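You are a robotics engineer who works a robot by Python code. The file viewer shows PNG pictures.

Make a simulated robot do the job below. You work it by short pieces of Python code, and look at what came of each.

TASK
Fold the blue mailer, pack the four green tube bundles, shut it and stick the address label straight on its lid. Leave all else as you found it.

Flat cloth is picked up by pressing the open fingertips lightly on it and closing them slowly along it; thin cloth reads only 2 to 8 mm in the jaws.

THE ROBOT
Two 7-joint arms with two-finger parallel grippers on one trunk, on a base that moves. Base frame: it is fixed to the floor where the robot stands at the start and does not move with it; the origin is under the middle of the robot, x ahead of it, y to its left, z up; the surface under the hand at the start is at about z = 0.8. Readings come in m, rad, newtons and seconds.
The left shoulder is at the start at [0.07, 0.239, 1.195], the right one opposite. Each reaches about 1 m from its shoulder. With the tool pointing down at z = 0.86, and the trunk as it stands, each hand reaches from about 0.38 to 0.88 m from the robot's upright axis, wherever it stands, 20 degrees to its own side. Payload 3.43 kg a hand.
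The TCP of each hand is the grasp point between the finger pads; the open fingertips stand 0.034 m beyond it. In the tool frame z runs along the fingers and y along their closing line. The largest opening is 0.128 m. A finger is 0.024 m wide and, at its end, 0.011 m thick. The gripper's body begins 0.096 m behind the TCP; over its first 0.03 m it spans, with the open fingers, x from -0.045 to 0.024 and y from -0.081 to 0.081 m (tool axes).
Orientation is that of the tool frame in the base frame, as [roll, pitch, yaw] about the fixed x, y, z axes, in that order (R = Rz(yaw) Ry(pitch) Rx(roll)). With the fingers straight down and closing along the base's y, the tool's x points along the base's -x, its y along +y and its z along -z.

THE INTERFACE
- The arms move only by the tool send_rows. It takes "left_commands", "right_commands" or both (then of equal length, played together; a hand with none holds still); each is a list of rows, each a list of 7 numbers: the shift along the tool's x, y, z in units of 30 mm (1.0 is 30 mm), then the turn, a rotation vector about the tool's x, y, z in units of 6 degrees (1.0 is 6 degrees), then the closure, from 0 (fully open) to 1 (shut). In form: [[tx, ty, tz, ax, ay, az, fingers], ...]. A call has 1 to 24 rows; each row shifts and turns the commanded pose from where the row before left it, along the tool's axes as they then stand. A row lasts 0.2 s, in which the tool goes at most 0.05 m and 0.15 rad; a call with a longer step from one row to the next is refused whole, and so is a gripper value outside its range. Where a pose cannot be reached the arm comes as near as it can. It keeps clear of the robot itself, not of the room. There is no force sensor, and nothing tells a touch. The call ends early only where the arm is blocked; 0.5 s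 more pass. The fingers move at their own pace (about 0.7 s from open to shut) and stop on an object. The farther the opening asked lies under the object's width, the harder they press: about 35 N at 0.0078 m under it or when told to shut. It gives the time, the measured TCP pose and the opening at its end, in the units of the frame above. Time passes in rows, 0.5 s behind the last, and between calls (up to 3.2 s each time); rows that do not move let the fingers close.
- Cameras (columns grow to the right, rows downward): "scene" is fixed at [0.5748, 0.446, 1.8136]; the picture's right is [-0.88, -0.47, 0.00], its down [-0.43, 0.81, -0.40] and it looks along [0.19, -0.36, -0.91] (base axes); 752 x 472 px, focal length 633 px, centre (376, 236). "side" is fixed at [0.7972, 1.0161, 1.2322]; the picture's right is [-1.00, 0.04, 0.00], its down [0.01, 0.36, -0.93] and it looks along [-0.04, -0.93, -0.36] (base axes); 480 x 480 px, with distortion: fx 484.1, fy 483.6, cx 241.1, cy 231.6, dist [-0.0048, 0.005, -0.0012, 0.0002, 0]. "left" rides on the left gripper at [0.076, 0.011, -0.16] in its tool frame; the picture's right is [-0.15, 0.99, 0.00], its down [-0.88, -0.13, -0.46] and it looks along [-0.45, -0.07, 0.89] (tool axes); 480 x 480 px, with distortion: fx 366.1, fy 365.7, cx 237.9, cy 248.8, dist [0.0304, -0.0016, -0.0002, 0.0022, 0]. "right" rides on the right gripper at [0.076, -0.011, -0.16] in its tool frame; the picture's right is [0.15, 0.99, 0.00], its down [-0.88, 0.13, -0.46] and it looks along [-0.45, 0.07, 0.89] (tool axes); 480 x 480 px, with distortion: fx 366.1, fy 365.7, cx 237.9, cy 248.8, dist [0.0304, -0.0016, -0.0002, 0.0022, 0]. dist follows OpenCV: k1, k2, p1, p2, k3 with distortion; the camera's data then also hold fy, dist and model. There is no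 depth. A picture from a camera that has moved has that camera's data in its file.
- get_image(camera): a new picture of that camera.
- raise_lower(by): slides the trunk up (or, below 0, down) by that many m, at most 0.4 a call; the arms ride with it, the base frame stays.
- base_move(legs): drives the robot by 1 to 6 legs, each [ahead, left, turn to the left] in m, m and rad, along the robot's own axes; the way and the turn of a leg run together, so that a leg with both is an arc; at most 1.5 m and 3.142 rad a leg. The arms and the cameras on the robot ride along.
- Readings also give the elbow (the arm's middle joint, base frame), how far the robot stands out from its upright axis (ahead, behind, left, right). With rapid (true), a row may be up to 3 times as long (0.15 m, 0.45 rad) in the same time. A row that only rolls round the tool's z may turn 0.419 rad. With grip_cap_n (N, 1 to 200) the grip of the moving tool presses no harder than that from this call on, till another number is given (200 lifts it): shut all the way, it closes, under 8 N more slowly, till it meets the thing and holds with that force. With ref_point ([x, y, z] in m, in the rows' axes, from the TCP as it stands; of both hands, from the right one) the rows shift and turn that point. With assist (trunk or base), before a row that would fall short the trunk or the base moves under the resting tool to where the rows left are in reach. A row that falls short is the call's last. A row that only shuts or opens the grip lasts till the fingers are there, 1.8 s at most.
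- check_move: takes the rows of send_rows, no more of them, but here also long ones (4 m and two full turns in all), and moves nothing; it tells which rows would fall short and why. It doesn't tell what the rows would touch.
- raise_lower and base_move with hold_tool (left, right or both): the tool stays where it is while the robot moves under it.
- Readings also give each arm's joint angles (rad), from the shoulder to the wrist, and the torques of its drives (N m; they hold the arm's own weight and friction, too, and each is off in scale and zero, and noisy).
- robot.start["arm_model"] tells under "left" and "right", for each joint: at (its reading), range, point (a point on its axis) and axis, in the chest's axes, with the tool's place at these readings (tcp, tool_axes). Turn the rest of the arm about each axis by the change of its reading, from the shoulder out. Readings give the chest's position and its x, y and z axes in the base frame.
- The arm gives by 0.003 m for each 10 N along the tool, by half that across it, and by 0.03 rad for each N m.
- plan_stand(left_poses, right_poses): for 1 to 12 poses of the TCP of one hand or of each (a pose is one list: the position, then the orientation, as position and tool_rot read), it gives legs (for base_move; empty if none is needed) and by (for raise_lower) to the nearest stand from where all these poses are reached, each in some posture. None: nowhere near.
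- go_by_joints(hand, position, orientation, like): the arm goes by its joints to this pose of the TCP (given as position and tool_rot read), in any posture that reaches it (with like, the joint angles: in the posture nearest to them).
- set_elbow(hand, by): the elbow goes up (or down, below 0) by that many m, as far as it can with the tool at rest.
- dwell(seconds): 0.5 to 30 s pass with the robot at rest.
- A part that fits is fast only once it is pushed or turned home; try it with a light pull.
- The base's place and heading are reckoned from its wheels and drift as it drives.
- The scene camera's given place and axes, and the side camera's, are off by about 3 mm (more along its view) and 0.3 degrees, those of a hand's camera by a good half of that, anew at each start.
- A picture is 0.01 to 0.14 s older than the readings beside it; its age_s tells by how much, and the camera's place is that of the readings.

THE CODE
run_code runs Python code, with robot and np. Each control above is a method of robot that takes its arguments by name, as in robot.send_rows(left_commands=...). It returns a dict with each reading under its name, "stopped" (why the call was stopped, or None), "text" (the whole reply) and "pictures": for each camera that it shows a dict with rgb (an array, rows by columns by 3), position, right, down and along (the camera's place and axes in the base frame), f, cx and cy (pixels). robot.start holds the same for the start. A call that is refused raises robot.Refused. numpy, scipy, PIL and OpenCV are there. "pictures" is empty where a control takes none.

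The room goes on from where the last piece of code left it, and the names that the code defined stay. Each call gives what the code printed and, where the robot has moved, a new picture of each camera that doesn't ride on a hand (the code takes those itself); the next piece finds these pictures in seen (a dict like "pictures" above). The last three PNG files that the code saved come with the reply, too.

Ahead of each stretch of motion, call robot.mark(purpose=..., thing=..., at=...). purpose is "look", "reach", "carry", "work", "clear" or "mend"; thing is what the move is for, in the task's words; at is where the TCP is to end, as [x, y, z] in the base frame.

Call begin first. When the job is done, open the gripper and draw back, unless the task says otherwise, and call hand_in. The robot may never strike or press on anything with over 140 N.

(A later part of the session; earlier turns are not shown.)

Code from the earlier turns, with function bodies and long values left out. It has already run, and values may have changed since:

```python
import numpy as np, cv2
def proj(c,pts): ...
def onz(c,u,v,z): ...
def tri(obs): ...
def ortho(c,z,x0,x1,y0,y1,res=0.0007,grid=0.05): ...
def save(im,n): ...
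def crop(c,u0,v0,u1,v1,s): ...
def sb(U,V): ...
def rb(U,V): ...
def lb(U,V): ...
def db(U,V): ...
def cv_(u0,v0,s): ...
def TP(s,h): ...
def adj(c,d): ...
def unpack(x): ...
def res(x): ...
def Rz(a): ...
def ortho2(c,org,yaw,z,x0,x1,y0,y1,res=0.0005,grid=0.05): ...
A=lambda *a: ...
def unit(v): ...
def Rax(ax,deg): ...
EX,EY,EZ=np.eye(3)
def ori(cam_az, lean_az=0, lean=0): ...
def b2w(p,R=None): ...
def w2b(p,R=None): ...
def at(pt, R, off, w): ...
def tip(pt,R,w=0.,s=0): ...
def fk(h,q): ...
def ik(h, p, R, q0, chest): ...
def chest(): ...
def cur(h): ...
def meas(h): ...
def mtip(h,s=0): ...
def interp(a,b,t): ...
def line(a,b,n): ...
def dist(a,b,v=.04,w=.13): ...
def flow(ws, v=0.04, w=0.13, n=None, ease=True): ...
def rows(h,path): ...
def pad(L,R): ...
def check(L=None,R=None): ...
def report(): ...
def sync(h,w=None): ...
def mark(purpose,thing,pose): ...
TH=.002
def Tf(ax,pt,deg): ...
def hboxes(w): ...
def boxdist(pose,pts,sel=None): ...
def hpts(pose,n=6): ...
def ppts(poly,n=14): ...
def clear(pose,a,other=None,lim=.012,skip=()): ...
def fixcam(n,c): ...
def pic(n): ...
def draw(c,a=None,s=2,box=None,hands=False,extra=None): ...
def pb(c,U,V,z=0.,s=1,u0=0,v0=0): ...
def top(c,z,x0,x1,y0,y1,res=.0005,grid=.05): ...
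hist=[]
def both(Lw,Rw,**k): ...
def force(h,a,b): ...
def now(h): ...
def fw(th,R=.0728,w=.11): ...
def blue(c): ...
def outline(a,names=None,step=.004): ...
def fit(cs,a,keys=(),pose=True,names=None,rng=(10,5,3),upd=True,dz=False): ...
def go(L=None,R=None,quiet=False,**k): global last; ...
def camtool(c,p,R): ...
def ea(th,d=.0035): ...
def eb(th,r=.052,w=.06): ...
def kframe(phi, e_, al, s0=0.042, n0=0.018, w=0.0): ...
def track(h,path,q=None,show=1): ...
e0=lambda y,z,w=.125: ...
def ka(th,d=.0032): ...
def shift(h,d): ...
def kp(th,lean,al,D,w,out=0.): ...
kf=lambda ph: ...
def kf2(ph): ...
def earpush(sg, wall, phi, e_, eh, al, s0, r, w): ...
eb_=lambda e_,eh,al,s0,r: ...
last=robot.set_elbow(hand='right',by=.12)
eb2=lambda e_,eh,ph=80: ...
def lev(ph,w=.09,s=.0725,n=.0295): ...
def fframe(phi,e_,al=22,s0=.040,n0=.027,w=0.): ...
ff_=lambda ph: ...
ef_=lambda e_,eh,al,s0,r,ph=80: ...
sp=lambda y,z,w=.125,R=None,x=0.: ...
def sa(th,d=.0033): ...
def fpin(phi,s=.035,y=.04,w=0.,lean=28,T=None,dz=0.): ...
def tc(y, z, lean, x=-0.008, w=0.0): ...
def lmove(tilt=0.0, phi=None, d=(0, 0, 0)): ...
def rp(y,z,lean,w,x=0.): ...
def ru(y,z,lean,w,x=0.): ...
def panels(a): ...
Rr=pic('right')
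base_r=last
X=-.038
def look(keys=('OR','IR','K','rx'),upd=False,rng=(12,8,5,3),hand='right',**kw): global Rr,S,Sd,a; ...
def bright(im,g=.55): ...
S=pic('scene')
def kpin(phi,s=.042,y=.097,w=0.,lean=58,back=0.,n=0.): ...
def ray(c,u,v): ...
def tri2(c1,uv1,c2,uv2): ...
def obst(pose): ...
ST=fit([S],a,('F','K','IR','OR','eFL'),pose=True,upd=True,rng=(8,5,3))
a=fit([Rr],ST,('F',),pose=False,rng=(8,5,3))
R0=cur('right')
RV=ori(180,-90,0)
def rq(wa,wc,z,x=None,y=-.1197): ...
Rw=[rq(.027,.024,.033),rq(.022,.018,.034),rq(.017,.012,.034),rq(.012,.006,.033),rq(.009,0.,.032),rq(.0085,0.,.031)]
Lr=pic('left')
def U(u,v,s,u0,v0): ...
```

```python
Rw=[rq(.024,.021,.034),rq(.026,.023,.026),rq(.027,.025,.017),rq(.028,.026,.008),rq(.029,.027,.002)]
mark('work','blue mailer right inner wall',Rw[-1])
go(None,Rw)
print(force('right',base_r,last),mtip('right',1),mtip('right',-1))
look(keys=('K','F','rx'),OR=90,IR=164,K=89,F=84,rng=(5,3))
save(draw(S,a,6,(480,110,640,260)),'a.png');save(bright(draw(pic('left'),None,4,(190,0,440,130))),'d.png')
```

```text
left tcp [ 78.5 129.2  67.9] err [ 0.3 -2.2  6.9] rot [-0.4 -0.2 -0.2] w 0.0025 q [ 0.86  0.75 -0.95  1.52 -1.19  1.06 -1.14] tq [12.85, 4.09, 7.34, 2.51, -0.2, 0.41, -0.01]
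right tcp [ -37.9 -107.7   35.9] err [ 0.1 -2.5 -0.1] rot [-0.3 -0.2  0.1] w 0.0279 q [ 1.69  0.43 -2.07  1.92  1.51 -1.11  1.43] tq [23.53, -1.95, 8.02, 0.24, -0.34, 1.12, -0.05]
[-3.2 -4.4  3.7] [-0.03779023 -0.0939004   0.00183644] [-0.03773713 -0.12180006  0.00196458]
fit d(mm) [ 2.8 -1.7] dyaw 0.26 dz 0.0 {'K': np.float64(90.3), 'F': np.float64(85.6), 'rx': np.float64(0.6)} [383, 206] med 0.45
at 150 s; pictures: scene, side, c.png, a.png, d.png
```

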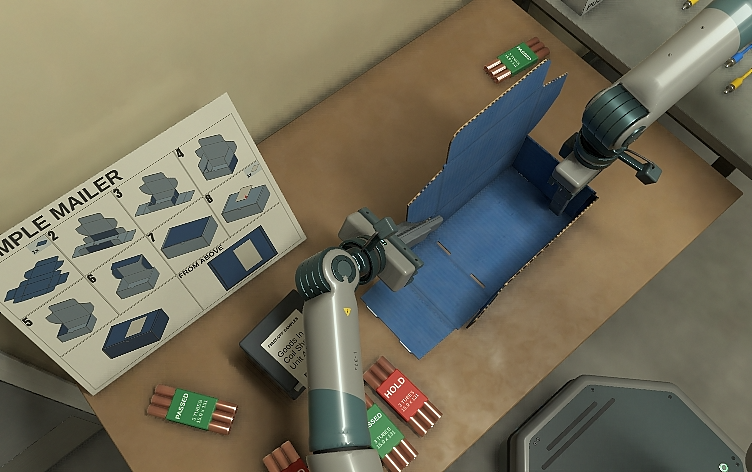

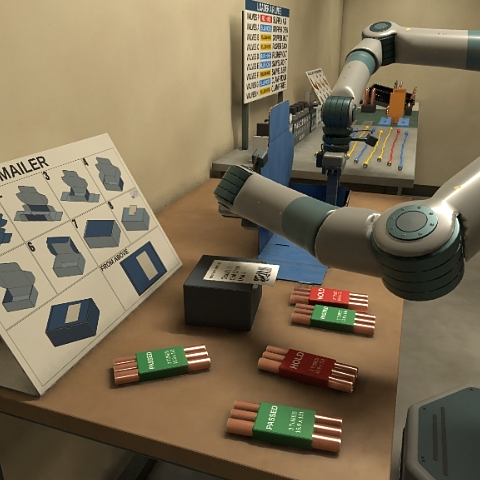

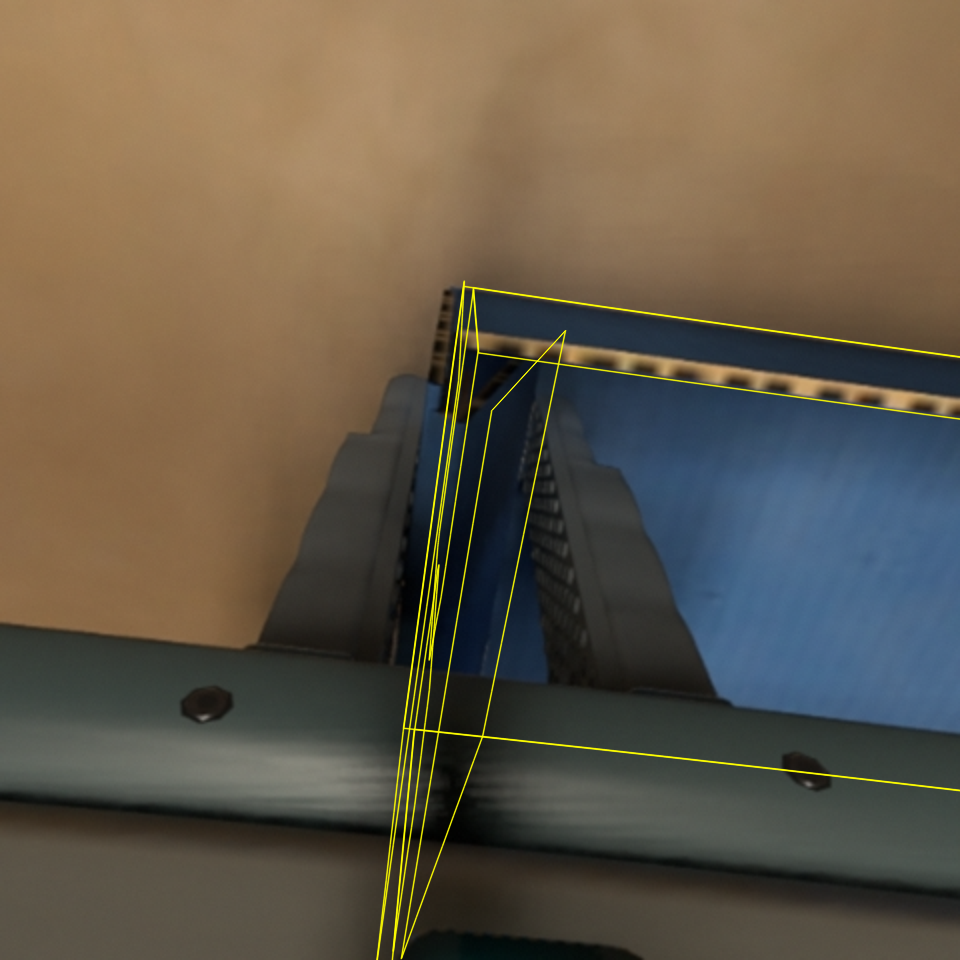

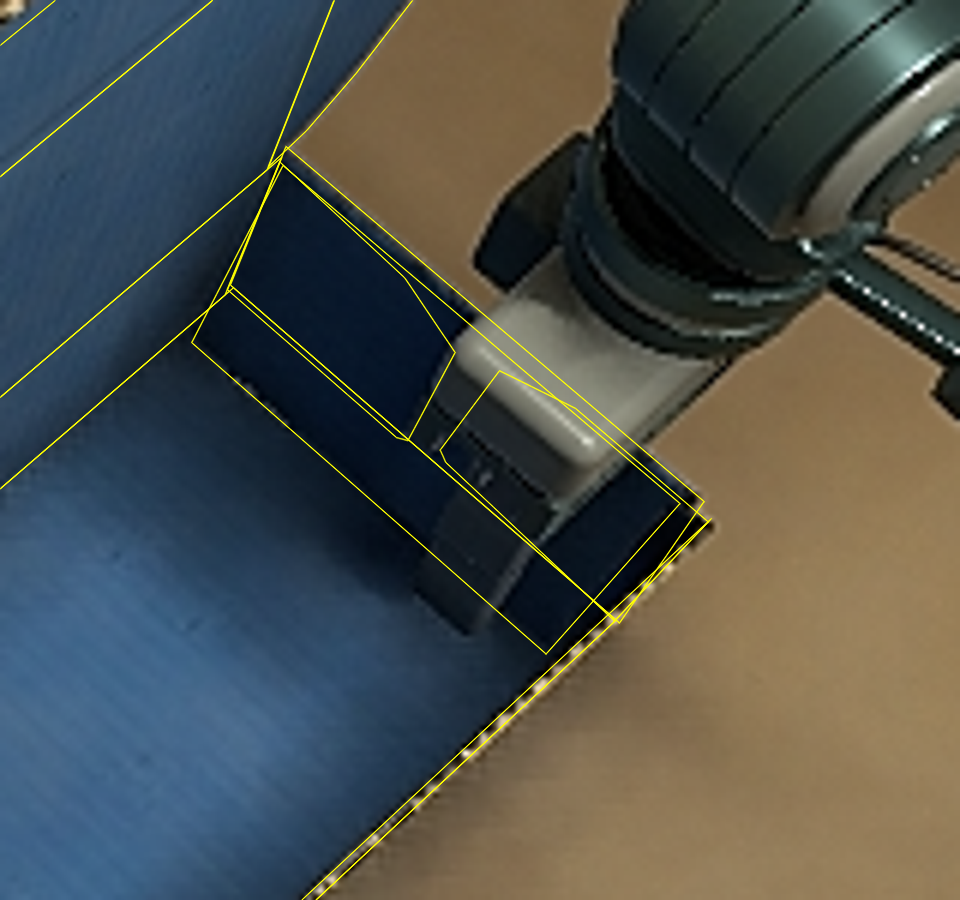

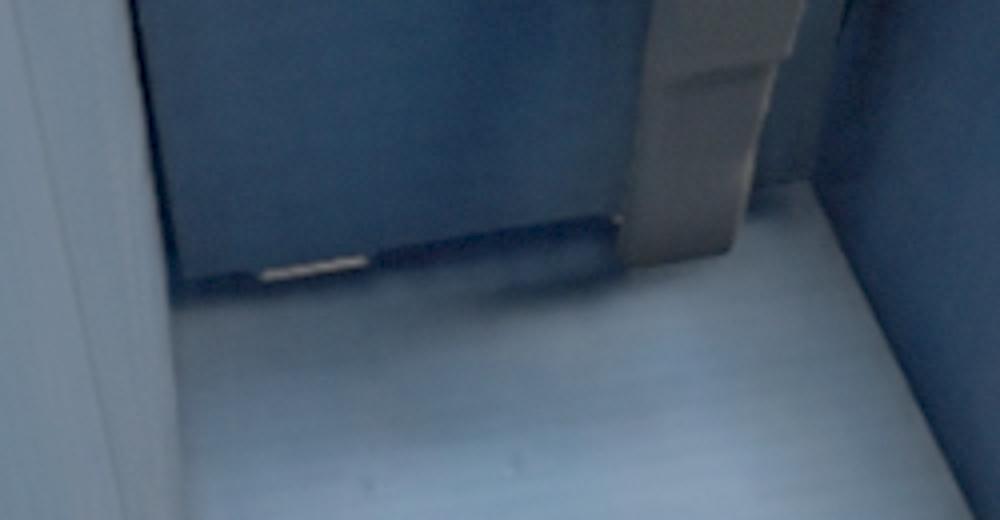

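```python
Rw=[rq(.026,.024,.0055),rq(.020,.015,.007),rq(.014,.006,.007),rq(.010,0.,.007),rq(.0085,0.,.0065)]
mark('work','blue mailer right inner wall',Rw[-1])
go(None,Rw)
print(force('right',base_r,last),mtip('right',1),mtip('right',-1));print(last['text'][600:])
look(keys=('K','F','rx'),OR=90,IR=180,K=89,F=85,rng=(5,3))
save(draw(S,a,6,(480,110,640,260)),'a.png');save(bright(draw(pic('left'),None,4,(190,0,440,130))),'d.png');save(bright(crop(Rr,190,120,300,240,9),.5),'c.png')
```

```text
left tcp [ 79.9 130.5  66.5] err [ 1.6 -1.   5.5] rot [-0.8 -0.1 -0. ] w 0.0025 q [ 0.85  0.75 -0.94  1.52 -1.18  1.06 -1.14] tq [12.46, 4.42, 6.64, 3.5, -0.42, 0.48, -0.01]
right tcp [ -37.6 -117.3   39.8] err [ 0.4 -1.9 -0.7] rot [-0.4  0.2  0.1] w 0.0086 q [ 1.7   0.44 -2.09  1.92  1.52 -1.11  1.41] tq [26.95, 0.25, 9.06, -0.77, -0.45, 0.26, 0.03]
[-3.7 -0.8 -3.4] [-0.03768502 -0.11329461  0.00576849] [-0.03766833 -0.12189435  0.00583378]
 the tool's z of: [1.571, -4.363]
trunk travel left (down, up): [-0.675, 0.265]
robot x, y, heading: [0.0562, 0.1156, -0.387]
stands out: [0.704, 0.299, 0.6, 0.476]
chest position: [0.0604, 0.1188, 1.194]
chest axes: [[0.9286, -0.371, -0.0037], [0.371, 0.9287, -0.0009], [0.0038, -0.0006, 1.0]]
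fit d(mm) [ 4.3 -1.4] dyaw 0.54 dz -0.0 {'K': np.float64(90.2), 'F': np.float64(85.0), 'rx': np.float64(0.7)} [388, 217] med 0.53
at 151 s; pictures: scene, side, a.png, d.png, c.png
```

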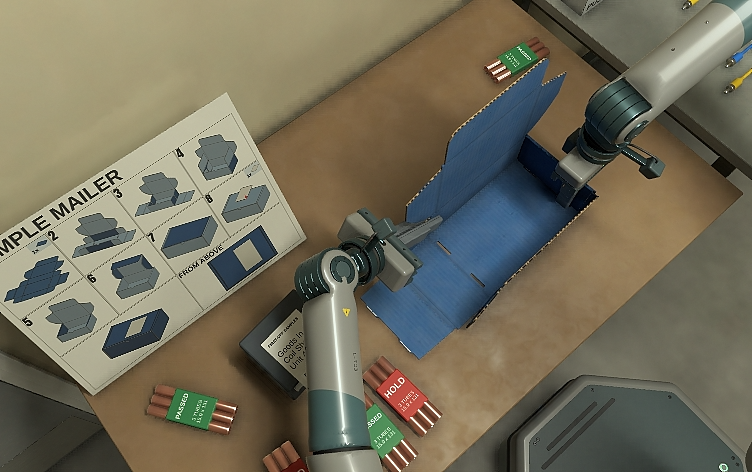

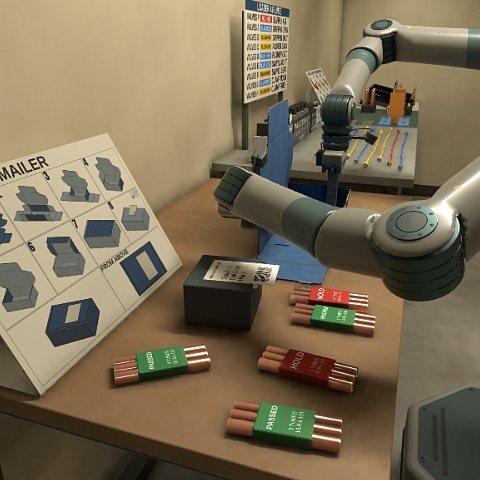

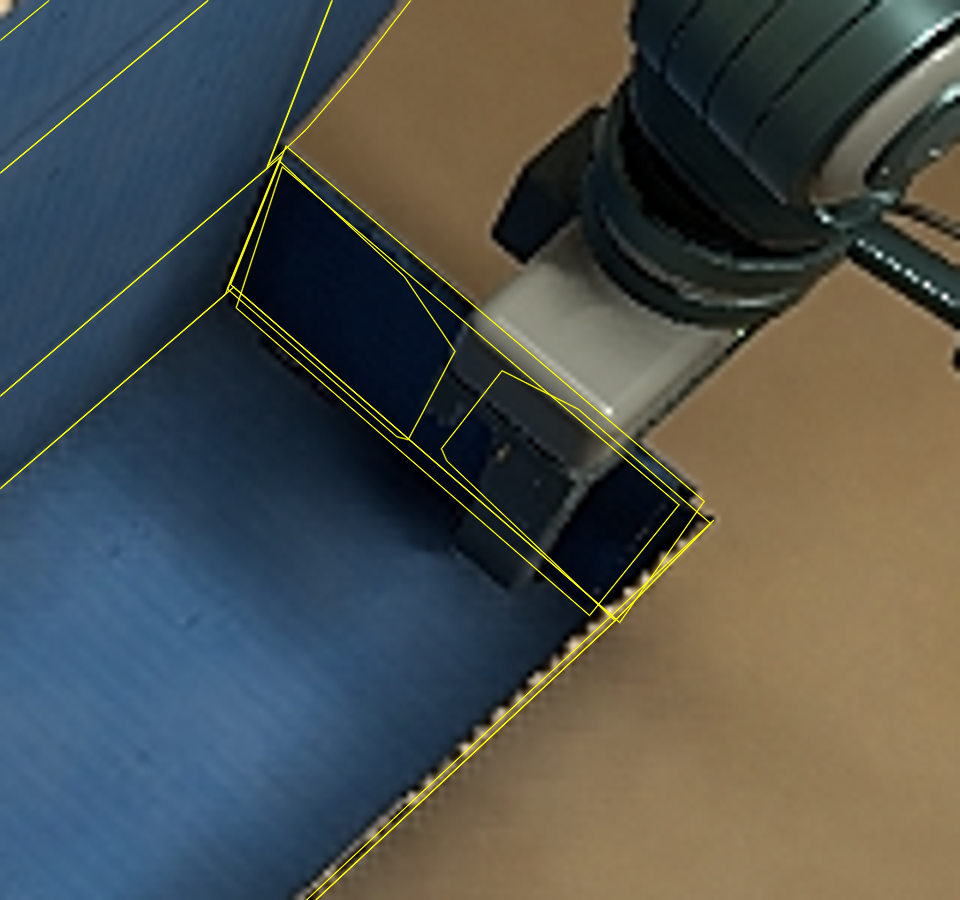

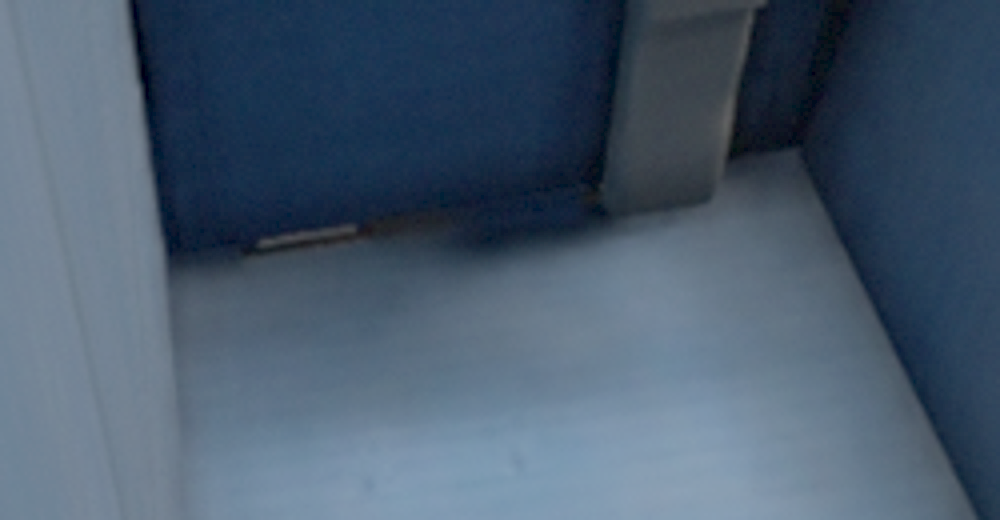

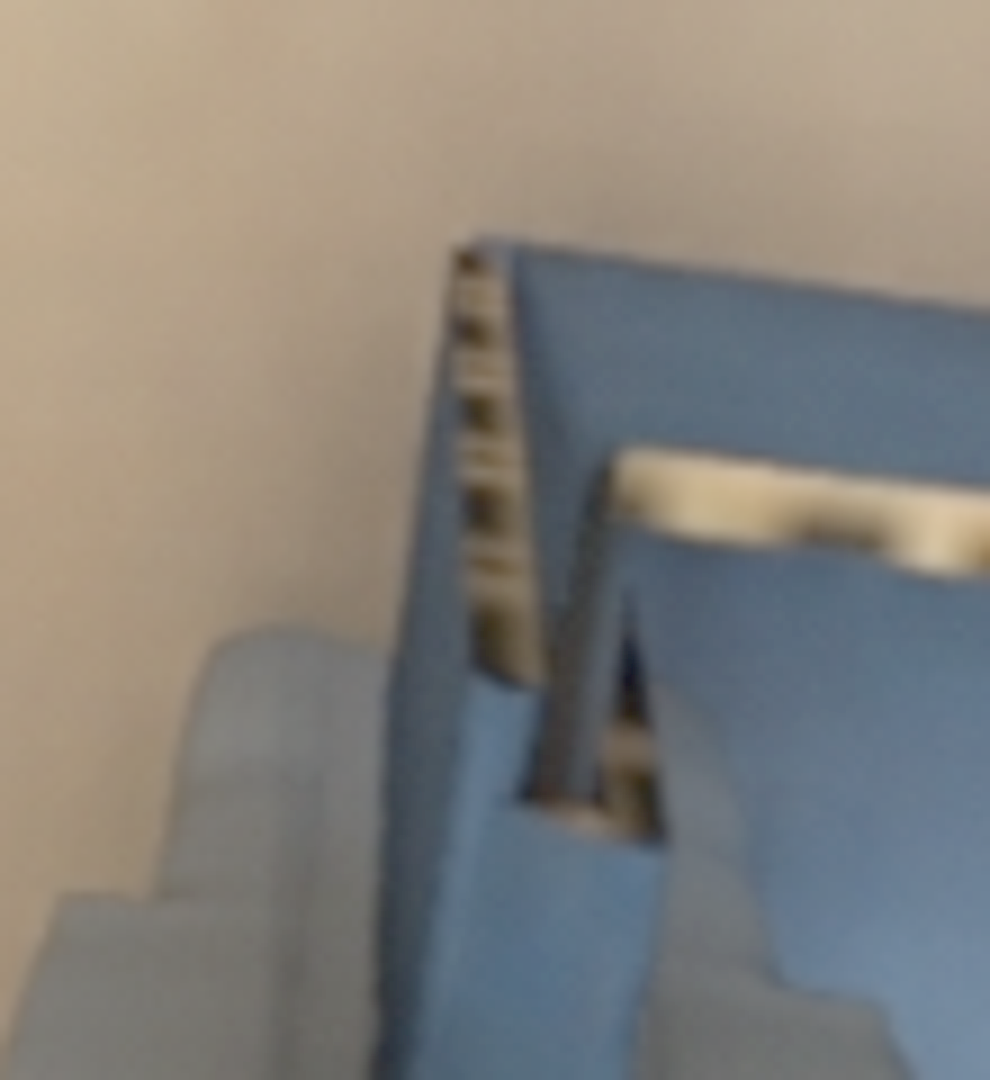

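```python
print(hist[-1][-700:]);print([k for k in last.keys()])
print([h for h in hist if 'click' in h.lower() or 'sound' in h.lower()][:2])
Lr=pic('left')
save(bright(crop(Lr,225,30,400,80,8),.5),'a.png');save(bright(crop(S,505,145,595,215,14),.5),'b.png')
```

```text
orques: [12.46, 4.42, 6.64, 3.5, -0.42, 0.48, -0.01]
left_elbow: [0.5526, 0.4714, 0.9926]
right_position: [0.5157, -0.1781, 0.8398]
right_tool_rot: [-3.134, -0.003, 2.808]
right_grip_width: 0.0086
right_joint angles: [1.702, 0.445, -2.086, 1.923, 1.522, -1.108, 1.412]
right_joint torques: [26.95, 0.25, 9.06, -0.77, -0.45, 0.26, 0.03]
right_elbow: [0.3426, -0.4266, 1.2309]
right joints allow a turn about the tool's z of: [1.571, -4.363]
trunk travel left (down, up): [-0.675, 0.265]
robot x, y, heading: [0.0562, 0.1156, -0.387]
stands out: [0.704, 0.299, 0.6, 0.476]
chest position: [0.0604, 0.1188, 1.194]
chest axes: [[0.9286, -0.371, -0.0037], [0.371, 0.9287, -0.0009], [0.0038, -0.0006, 1.0]]
['stopped', 'text', 't', 'left_position', 'left_tool_rot', 'left_grip_width', 'left_joint angles', 'left_joint torques', 'left_elbow', 'right_position', 'right_tool_rot', 'right_grip_width', 'right_joint angles', 'right_joint torques', 'right_elbow', "right joints allow a turn about the tool's z of", 'trunk travel left (down, up)', 'robot x, y, heading', 'stands out', 'chest position', 'chest axes', 'pictures']
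[]
at 151 s; pictures: a.png, b.png
```

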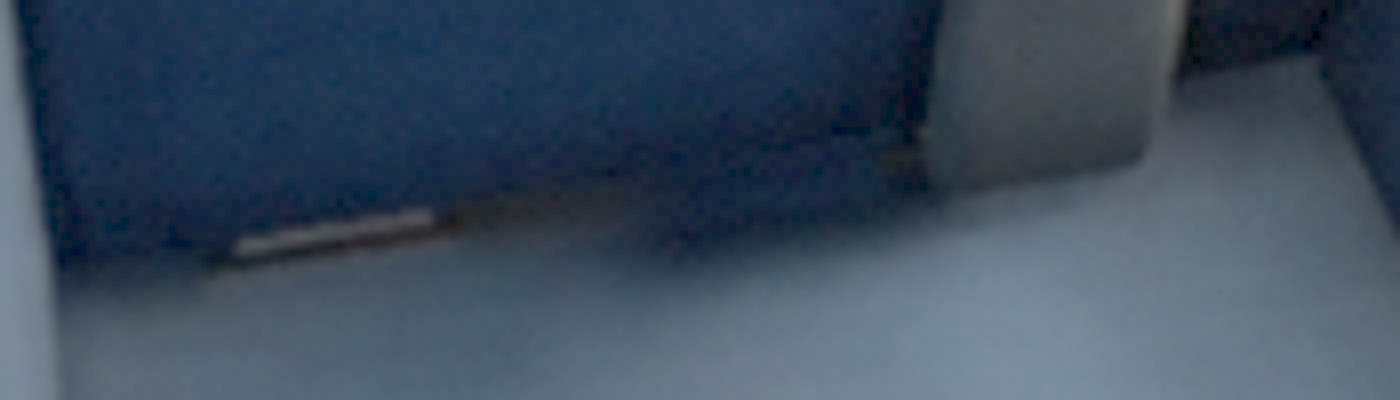

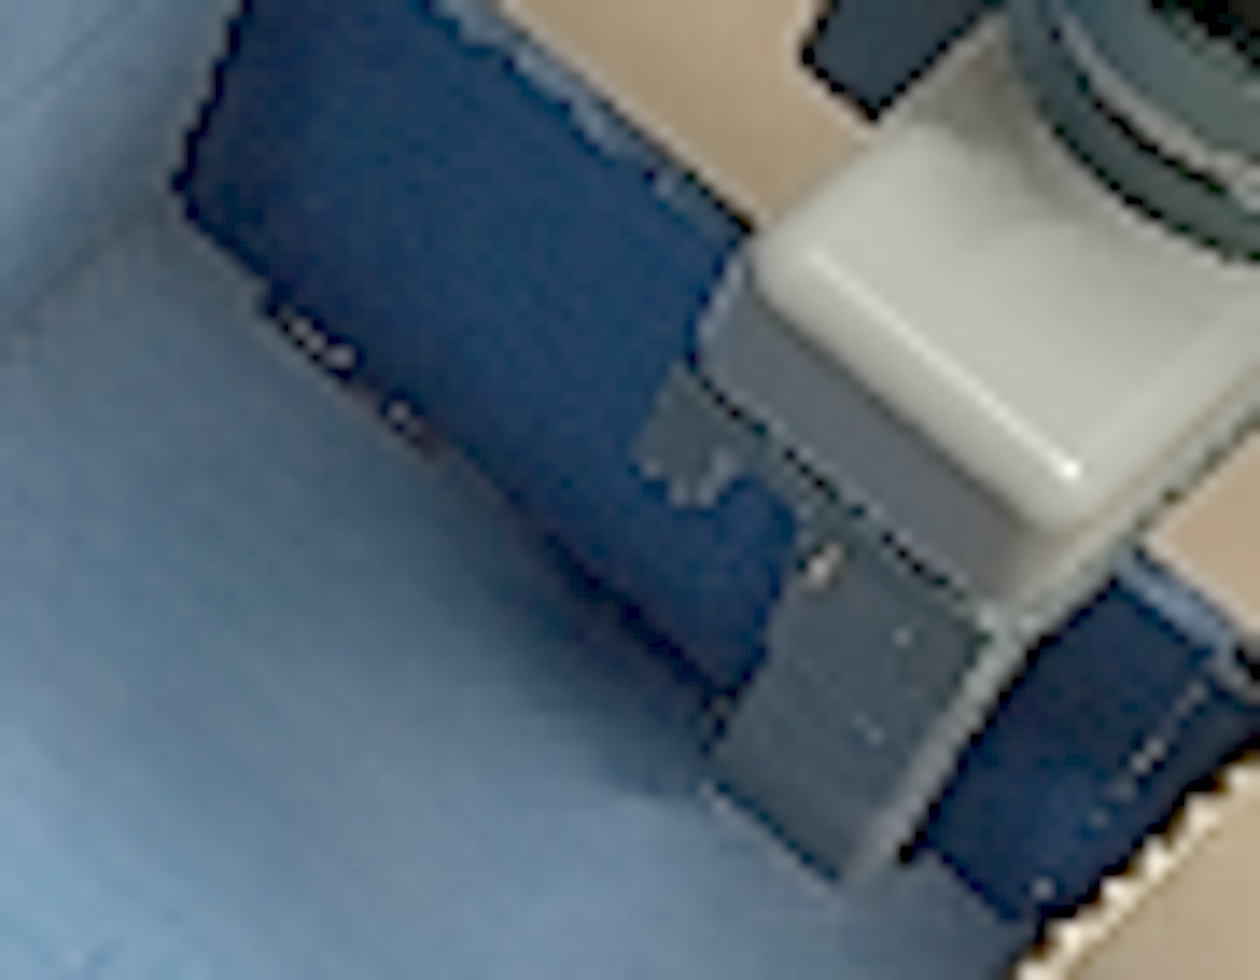

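```python
mark('work','blue mailer right inner wall',rq(.0085,0,.002))
go(None,[rq(.0085,0.,.005),rq(.0085,0.,.001),rq(.0085,0.,-.002)],grip_cap_n=8)
print(force('right',base_r,last))
L1=pic('left')
go(None,[rq(.0085,.013,.002),rq(.0085,.016,.006)],grip_cap_n=200)
Lr=pic('left');Rr=pic('right')
save(np.vstack([bright(crop(c,225,30,400,80,8),.5) for c in(L1,Lr)]),'a.png');save(bright(crop(Rr,190,120,300,240,9),.5),'c.png')
```

```text
left tcp [ 80.5 129.3  68. ] err [ 2.3 -2.2  7. ] rot [-0.4 -0.4 -0. ] w 0.0025 q [ 0.85  0.75 -0.95  1.52 -1.19  1.06 -1.14] tq [12.75, 3.73, 6.87, 2.82, 0.14, 0.64, -0.09]
right tcp [ -37.7 -117.7   37.3] err [ 0.3 -2.2  5.3] rot [-0.2 -0.3  0.2] w 0.0089 q [ 1.7   0.45 -2.09  1.92  1.51 -1.1   1.42] tq [20.16, -2.06, 5.47, 0.21, -0.23, 0.79, 0.01]
[-2.8 -3.3 10.5]
left tcp [ 80.6 129.3  68. ] err [ 2.4 -2.1  7. ] rot [-0.5 -0.3  0.2] w 0.0025 q [ 0.85  0.75 -0.95  1.52 -1.19  1.05 -1.14] tq [12.56, 4.91, 6.93, 2.19, -0.46, 0.52, 0.0]
right tcp [ -37.7 -116.    40.8] err [ 0.3 -0.6  0.8] rot [-0.1 -0.3  0.2] w 0.016 q [ 1.7   0.45 -2.08  1.93  1.51 -1.1   1.42] tq [27.23, 0.0, 7.76, 0.06, -0.31, -0.36, -0.14]
at 153 s; pictures: scene, side, a.png, c.png
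```

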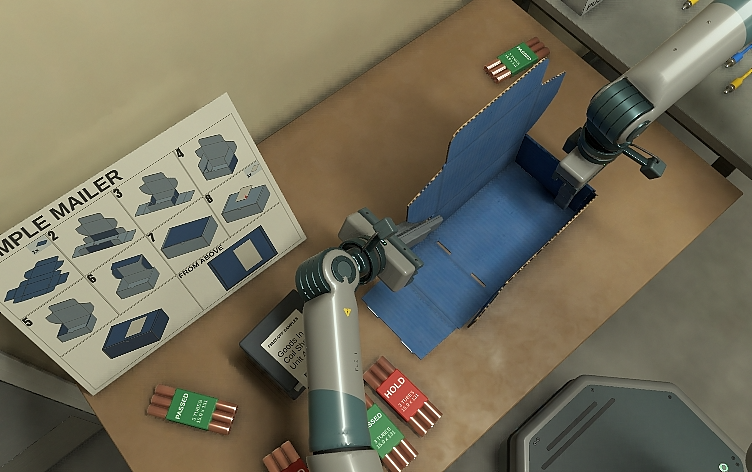

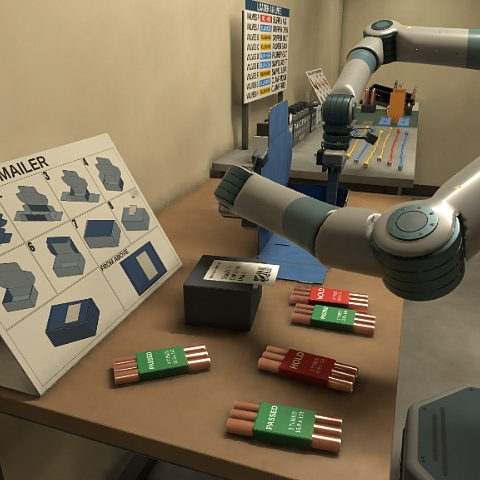

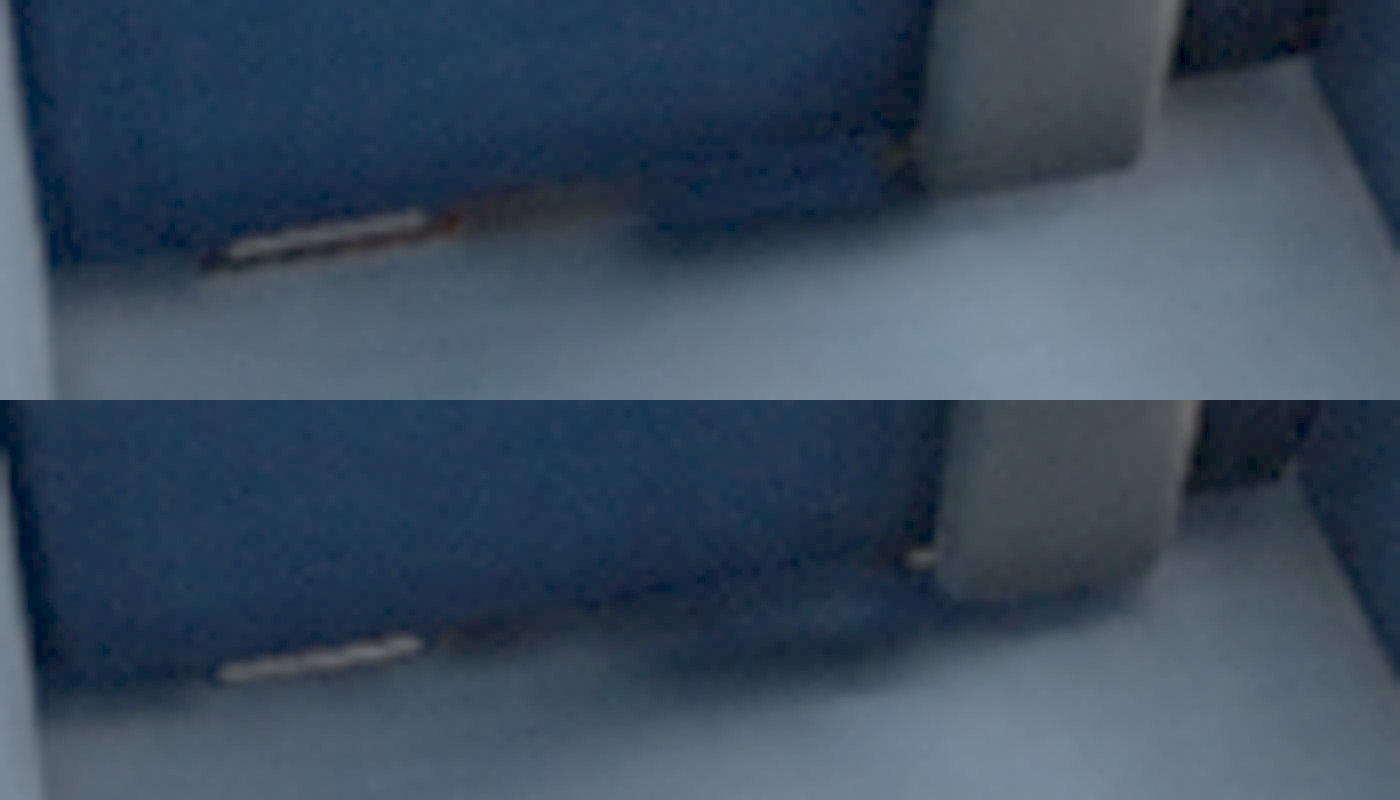

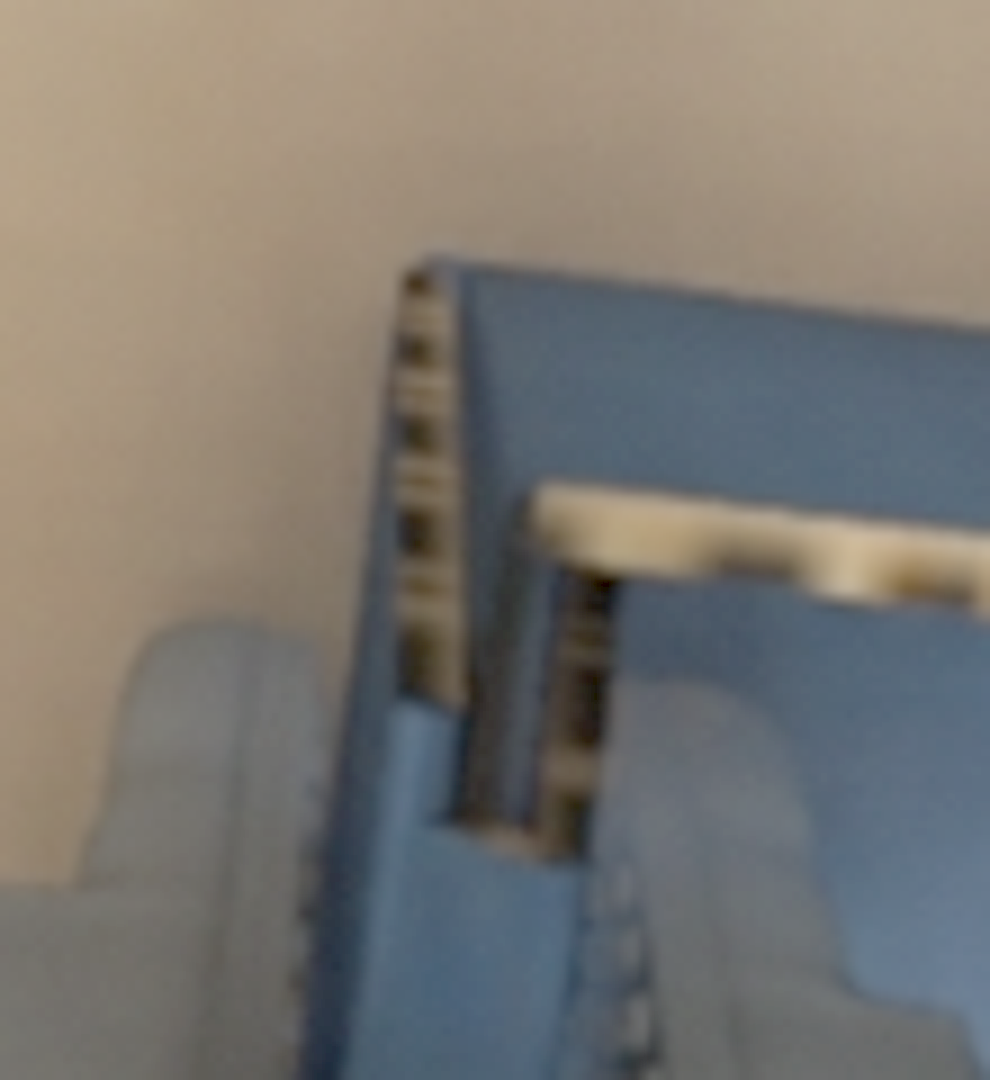

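```python
S=pic('scene')
ST.update(IR=178,OR=90,K=89.5,F=85,rx=0.,eKL=0)
ST=fit([S],ST,('K','F','lid','eFL'),pose=True,upd=True,rng=(6,4,3))
def wp(wall,phi,s,y,n,w,lean):
    # left hand at a wall's left end; the inner finger's pad edge at height s, at y, n inside the wall's mid-plane
    f=1 if wall=='K' else -1;W=Tf(-f*EY,(f*.0767,0),phi);l=np.radians(lean)
    z=A(-f*np.cos(l),-np.sin(l),0);x=A(f*np.sin(l),-np.cos(l),0);M=W[:3,:3]@np.stack([x,np.cross(z,x),z],1)
    return tip((W@A(f*(.0767+s),y,TH/2+n,1))[:3],M,w,f)
def sweep(wall,phi,l0,l1,s=.042):
    y0=0 if wall=='K' else .0013
    T=[(.178,-.012,.004),(.1713,.018,.028),(.150,.040,.052),(.120,.049,.062),(.098,.042,.052),(.086,.029,.035),(.079,.016,.018)]
    return [wp(wall,phi,s,y+y0,n,w,l0+(l1-l0)*i/6) for i,(y,n,w) in enumerate(T)]
def flat(wall,phi,l1,s=.042):
    p=wp(wall,phi,s,.077,.004,.0055,l1);return (p[0],p[1],0.)
L0=cur('left')
Lo=(L0[0],L0[1],.026)
KA=[Lo]+flow([Lo,wp('K',86,.058,.15,.012,.03,54),wp('K',85,.060,.203,.008,.026,50),wp('K',84,.052,.205,-.018,.008,48),wp('K',84,.044,.181,-.022,.004,49)]+sweep('K',85,50,66),v=.022,w=.1,ease=True)+[flat('K',87,66)]*2
KB=flow([KA[-1],wp('K',86,.042,.082,.022,.03,64),wp('K',85,.044,.108,.044,.056,58),wp('K',85,.05,.152,.052,.05,50),tip([-.02,.20,.056],ori(-90,90,46),.02),wp('F',85,.052,.206,-.008,.006,45),wp('F',85,.044,.183,-.026,.004,45)]+sweep('F',85,45,45),v=.026,w=.1)+[flat('F',87,45)]*2
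print(len(KA),len(KB))
for p in KA: print((p[0]*1000).round(),round(p[2],3),clear(p,dict(ST,K=85),lim=.008,skip=('eKL',)),obst(p))
print()
for p in KB: print((p[0]*1000).round(),round(p[2],3),clear(p,dict(ST,K=85),cur('right'),lim=.008,skip=('eKL',)),obst(p))
check(KA+KB);q=track('left',(KA+KB)[::4])
```

```text
fit d(mm) [ 5.3 -1. ] dyaw 1.08 dz -0.0 {'K': np.float64(92.3), 'F': np.float64(84.5), 'lid': np.float64(-3.1), 'eFL': np.float64(-3.5)} [365] med 0.25
17 19
[ 75. 131.  61.] 0.026 {'K': ('tip-', np.float64(6.1)), 'zmin': np.float64(32.6)} {'board': 93, 'disp': 61}
[ 78. 142.  67.] 0.027 {'zmin': np.float64(37.8)} {'board': 90, 'disp': 63}
[ 83. 161.  75.] 0.029 {'zmin': np.float64(44.5)} {'board': 86, 'disp': 63}
[ 86. 182.  79.] 0.03 {'zmin': np.float64(47.5)} {'board': 87, 'disp': 61}
[ 87. 208.  81.] 0.028 {'zmin': np.float64(48.8)} {'board': 89, 'disp': 52}
[ 88. 227.  82.] 0.026 {'zmin': np.float64(49.2)} {'board': 90, 'disp': 44}
[104. 230.  75.] 0.012 {'zmin': np.float64(42.3)} {'board': 74, 'disp': 41}
[107. 215.  67.] 0.005 {'zmin': np.float64(33.8)} {'board': 65, 'disp': 45}
[ 96. 204.  63.] 0.005 {'zmin': np.float64(31.3)} {'board': 73, 'disp': 46}
[ 77. 197.  64.] 0.031 {'zmin': np.float64(31.5)} {'board': 87, 'disp': 42}
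[ 68. 177.  63.] 0.052 {'zmin': np.float64(31.0)} {'board': 91, 'disp': 42}
[ 64. 156.  63.] 0.059 {'zmin': np.float64(30.8)} {'board': 93, 'disp': 48}
[ 65. 135.  62.] 0.056 {'zmin': np.float64(30.7)} {'board': 95, 'disp': 50}
[ 71. 116.  59.] 0.034 {'K': ('tip-', np.float64(5.7)), 'dL': ('fin-', np.float64(7.2)), 'zmin': np.float64(30.7)} {'board': 90, 'disp': 42}
[ 75. 110.  57.] 0.018 {'K': ('tip-', np.float64(2.0)), 'lid': ('fin-', np.float64(6.9)), 'dL': ('fin-', np.float64(4.8)), 'zmin': np.float64(30.8)} {'board': 85, 'disp': 33}
[ 78. 108.  57.] 0.0 {'K': ('fin-', np.float64(-3.7)), 'lid': ('fin-', np.float64(5.8)), 'dL': ('fin-', np.float64(3.6)), 'zmin': np.float64(31.5)} {'board': 84, 'disp': 35}
[ 78. 108.  57.] 0.0 {'K': ('fin-', np.float64(-3.7)), 'lid': ('fin-', np.float64(5.8)), 'dL': ('fin-', np.float64(3.6)), 'zmin': np.float64(31.5)} {'board': 84, 'disp': 35}

[ 72. 116.  59.] 0.035 {'K': ('fin-', np.float64(7.4)), 'hand': ('tip+', 145), 'zmin': np.float64(31.0)} {'board': 90, 'disp': 45}
[ 66. 139.  65.] 0.056 {'hand': ('tip+', 159), 'zmin': np.float64(33.2)} {'board': 97, 'disp': 58}
[ 60. 165.  72.] 0.052 {'hand': ('tip+', 180), 'zmin': np.float64(38.8)} {'board': 104, 'disp': 64}
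[ 52. 185.  76.] 0.047 {'hand': ('tip+', 198), 'zmin': np.float64(42.0)} {'board': 117, 'disp': 67}
[ 34. 202.  78.] 0.038 {'hand': ('tip+', 214), 'zmin': np.float64(44.6)} {'board': 137, 'disp': 61}
[  9. 216.  79.] 0.03 {'hand': ('tip+', 227), 'zmin': np.float64(46.4)} {'board': 162, 'disp': 58}
[-16. 224.  80.] 0.021 {'hand': ('tip+', 235), 'zmin': np.float64(47.3)} {'board': 187, 'disp': 57}
[-42. 227.  79.] 0.016 {'hand': ('tip+', 238), 'zmin': np.float64(46.5)} {'board': 212, 'disp': 59}
[-70. 229.  78.] 0.011 {'hand': ('tip-', 240), 'zmin': np.float64(44.8)} {'board': 237, 'disp': 60}
[-92. 230.  76.] 0.006 {'hand': ('tip-', 242), 'zmin': np.float64(42.4)} {'board': 259, 'disp': 61}
[-109.  212.   68.] 0.004 {'hand': ('tip-', 228), 'zmin': np.float64(34.3)} {'board': 269, 'disp': 71}
[-93. 202.  66.] 0.009 {'eFL': ('tip-', np.float64(-2.1)), 'hand': ('tip-', 219), 'zmin': np.float64(32.0)} {'board': 253, 'disp': 74}
[-73. 189.  68.] 0.038 {'eFL': ('tip+', np.float64(4.9)), 'hand': ('tip-', 206), 'zmin': np.float64(32.6)} {'board': 236, 'disp': 83}
[-66. 164.  68.] 0.056 {'eFL': ('fin+', np.float64(7.1)), 'hand': ('tip-', 183), 'zmin': np.float64(32.4)} {'board': 230, 'disp': 97}
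[-65. 139.  68.] 0.059 {'hand': ('tip-', 160), 'zmin': np.float64(32.4)} {'board': 231, 'disp': 114}
[-70. 114.  68.] 0.039 {'F': ('fin+', np.float64(6.0)), 'eFL': ('fin+', np.float64(4.4)), 'hand': ('tip-', 140), 'zmin': np.float64(32.8)} {'board': 241, 'disp': 131}
[-75. 104.  67.] 0.018 {'F': ('fin+', np.float64(1.3)), 'eFL': ('fin+', np.float64(0.3)), 'hand': ('tip-', 133), 'zmin': np.float64(33.3)} {'board': 248, 'disp': 138}
[-79. 101.  67.] 0.0 {'F': ('fin+', np.float64(-4.7)), 'eFL': ('fin+', np.float64(-5.0)), 'hand': ('tip-', 131), 'zmin': np.float64(34.0)} {'board': 249, 'disp': 139}
[-79. 101.  67.] 0.0 {'F': ('fin+', np.float64(-4.7)), 'eFL': ('fin+', np.float64(-5.0)), 'hand': ('tip-', 131), 'zmin': np.float64(34.0)} {'board': 249, 'disp': 139}
every row is in reach
0 [ 0.85  0.74 -0.95  1.49 -1.19  1.07 -1.15] 0.0 elbow [-0.21  0.51  0.19]
1 [ 0.93  0.82 -0.96  1.42 -1.16  1.24 -1.14] 0.0 elbow [-0.21  0.54  0.22]
2 [ 0.95  0.78 -0.98  1.36 -1.19  1.25 -1.15] 0.0 elbow [-0.2   0.52  0.22]
3 [ 0.84  0.75 -0.94  1.49 -1.14  1.1  -1.13] 0.0 elbow [-0.21  0.51  0.19]
4 [ 0.79  0.68 -0.89  1.42 -1.09  1.06 -1.24] 0.0 elbow [-0.21  0.49  0.16]
5 [ 0.9   0.85 -0.97  1.58 -1.24  1.18 -1.02] 0.0 elbow [-0.22  0.55  0.22]
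6 [ 0.78  1.1  -0.96  1.95 -1.32  1.02 -0.95] 0.0 elbow [-0.3   0.62  0.25]
7 [ 0.7   1.15 -0.99  2.15 -1.5   0.88 -0.82] 0.0 elbow [-0.32  0.63  0.25]
8 [ 0.79  0.92 -1.04  2.12 -1.7   0.96 -0.58] 0.0 elbow [-0.26  0.57  0.21]
at 153 s; pictures: scene, side
```

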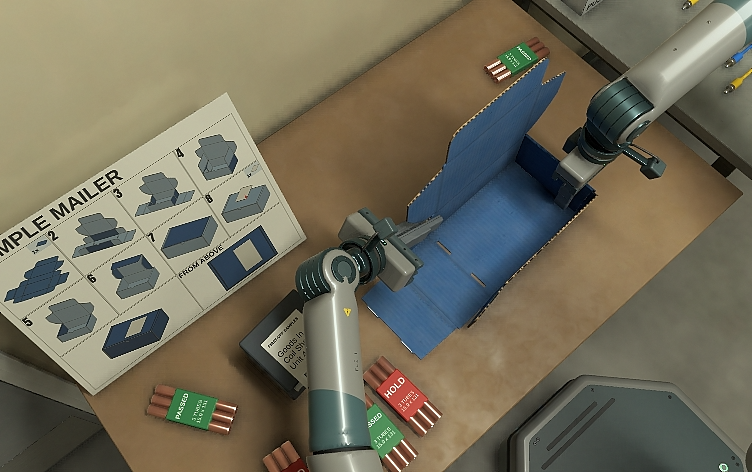

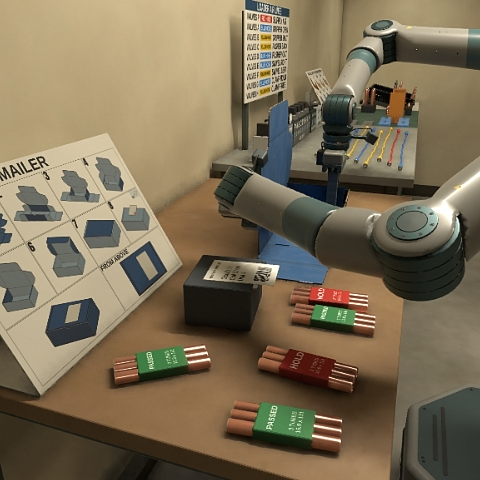

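```python
R0=cur('right');Rw=[(R0[0]+A(0,0,.0005),R0[1],0.),(R0[0]-A(0,0,.002),R0[1],0.)]
K1=[L0,Lo]+flow([Lo,wp('K',86,.058,.15,.012,.03,54),wp('K',85,.060,.203,.008,.026,50),wp('K',84,.052,.205,-.018,.008,48),wp('K',84,.044,.181,-.022,.004,49)],v=.024,w=.1)
K2=flow([K1[-1]]+sweep('K',85,50,60),v=.016,w=.1)+[flat('K',87,60)]*2
mark('reach','blue mailer left back ear',K1[-1])
go(K1,Rw)
look(keys=('K','F','lid','eKL'),K=84,lid=0,eKL=-4,hand='left',rng=(8,5,3))
```

```text
left tcp [107.1 203.7  65.4] err [-0.4 -3.   1. ] rot [-0.  -0.   0.1] w 0.0046 q [ 0.98  0.76 -0.99  1.33 -1.2   1.28 -1.13] tq [17.62, 4.98, 12.94, 3.86, 1.29, -0.1, 0.01]
right tcp [ -45.5 -113.2   37.8] err [-0.   0.4 -0.2] rot [-0.2 -0.3  0.2] w 0.0084 q [ 1.7   0.45 -2.08  1.93  1.51 -1.11  1.42] tq [24.3, -0.74, 6.71, -0.39, 0.03, -0.03, -0.19]
fit d(mm) [1.4 1.1] dyaw -0.44 dz 0.0 {'K': np.float64(105.8), 'F': np.float64(83.4), 'lid': np.float64(-35.9), 'eKL': np.float64(-18.6)} [329, 92] med 0.27
at 156 s; pictures: scene, side, a.png, b.png, c.png
```

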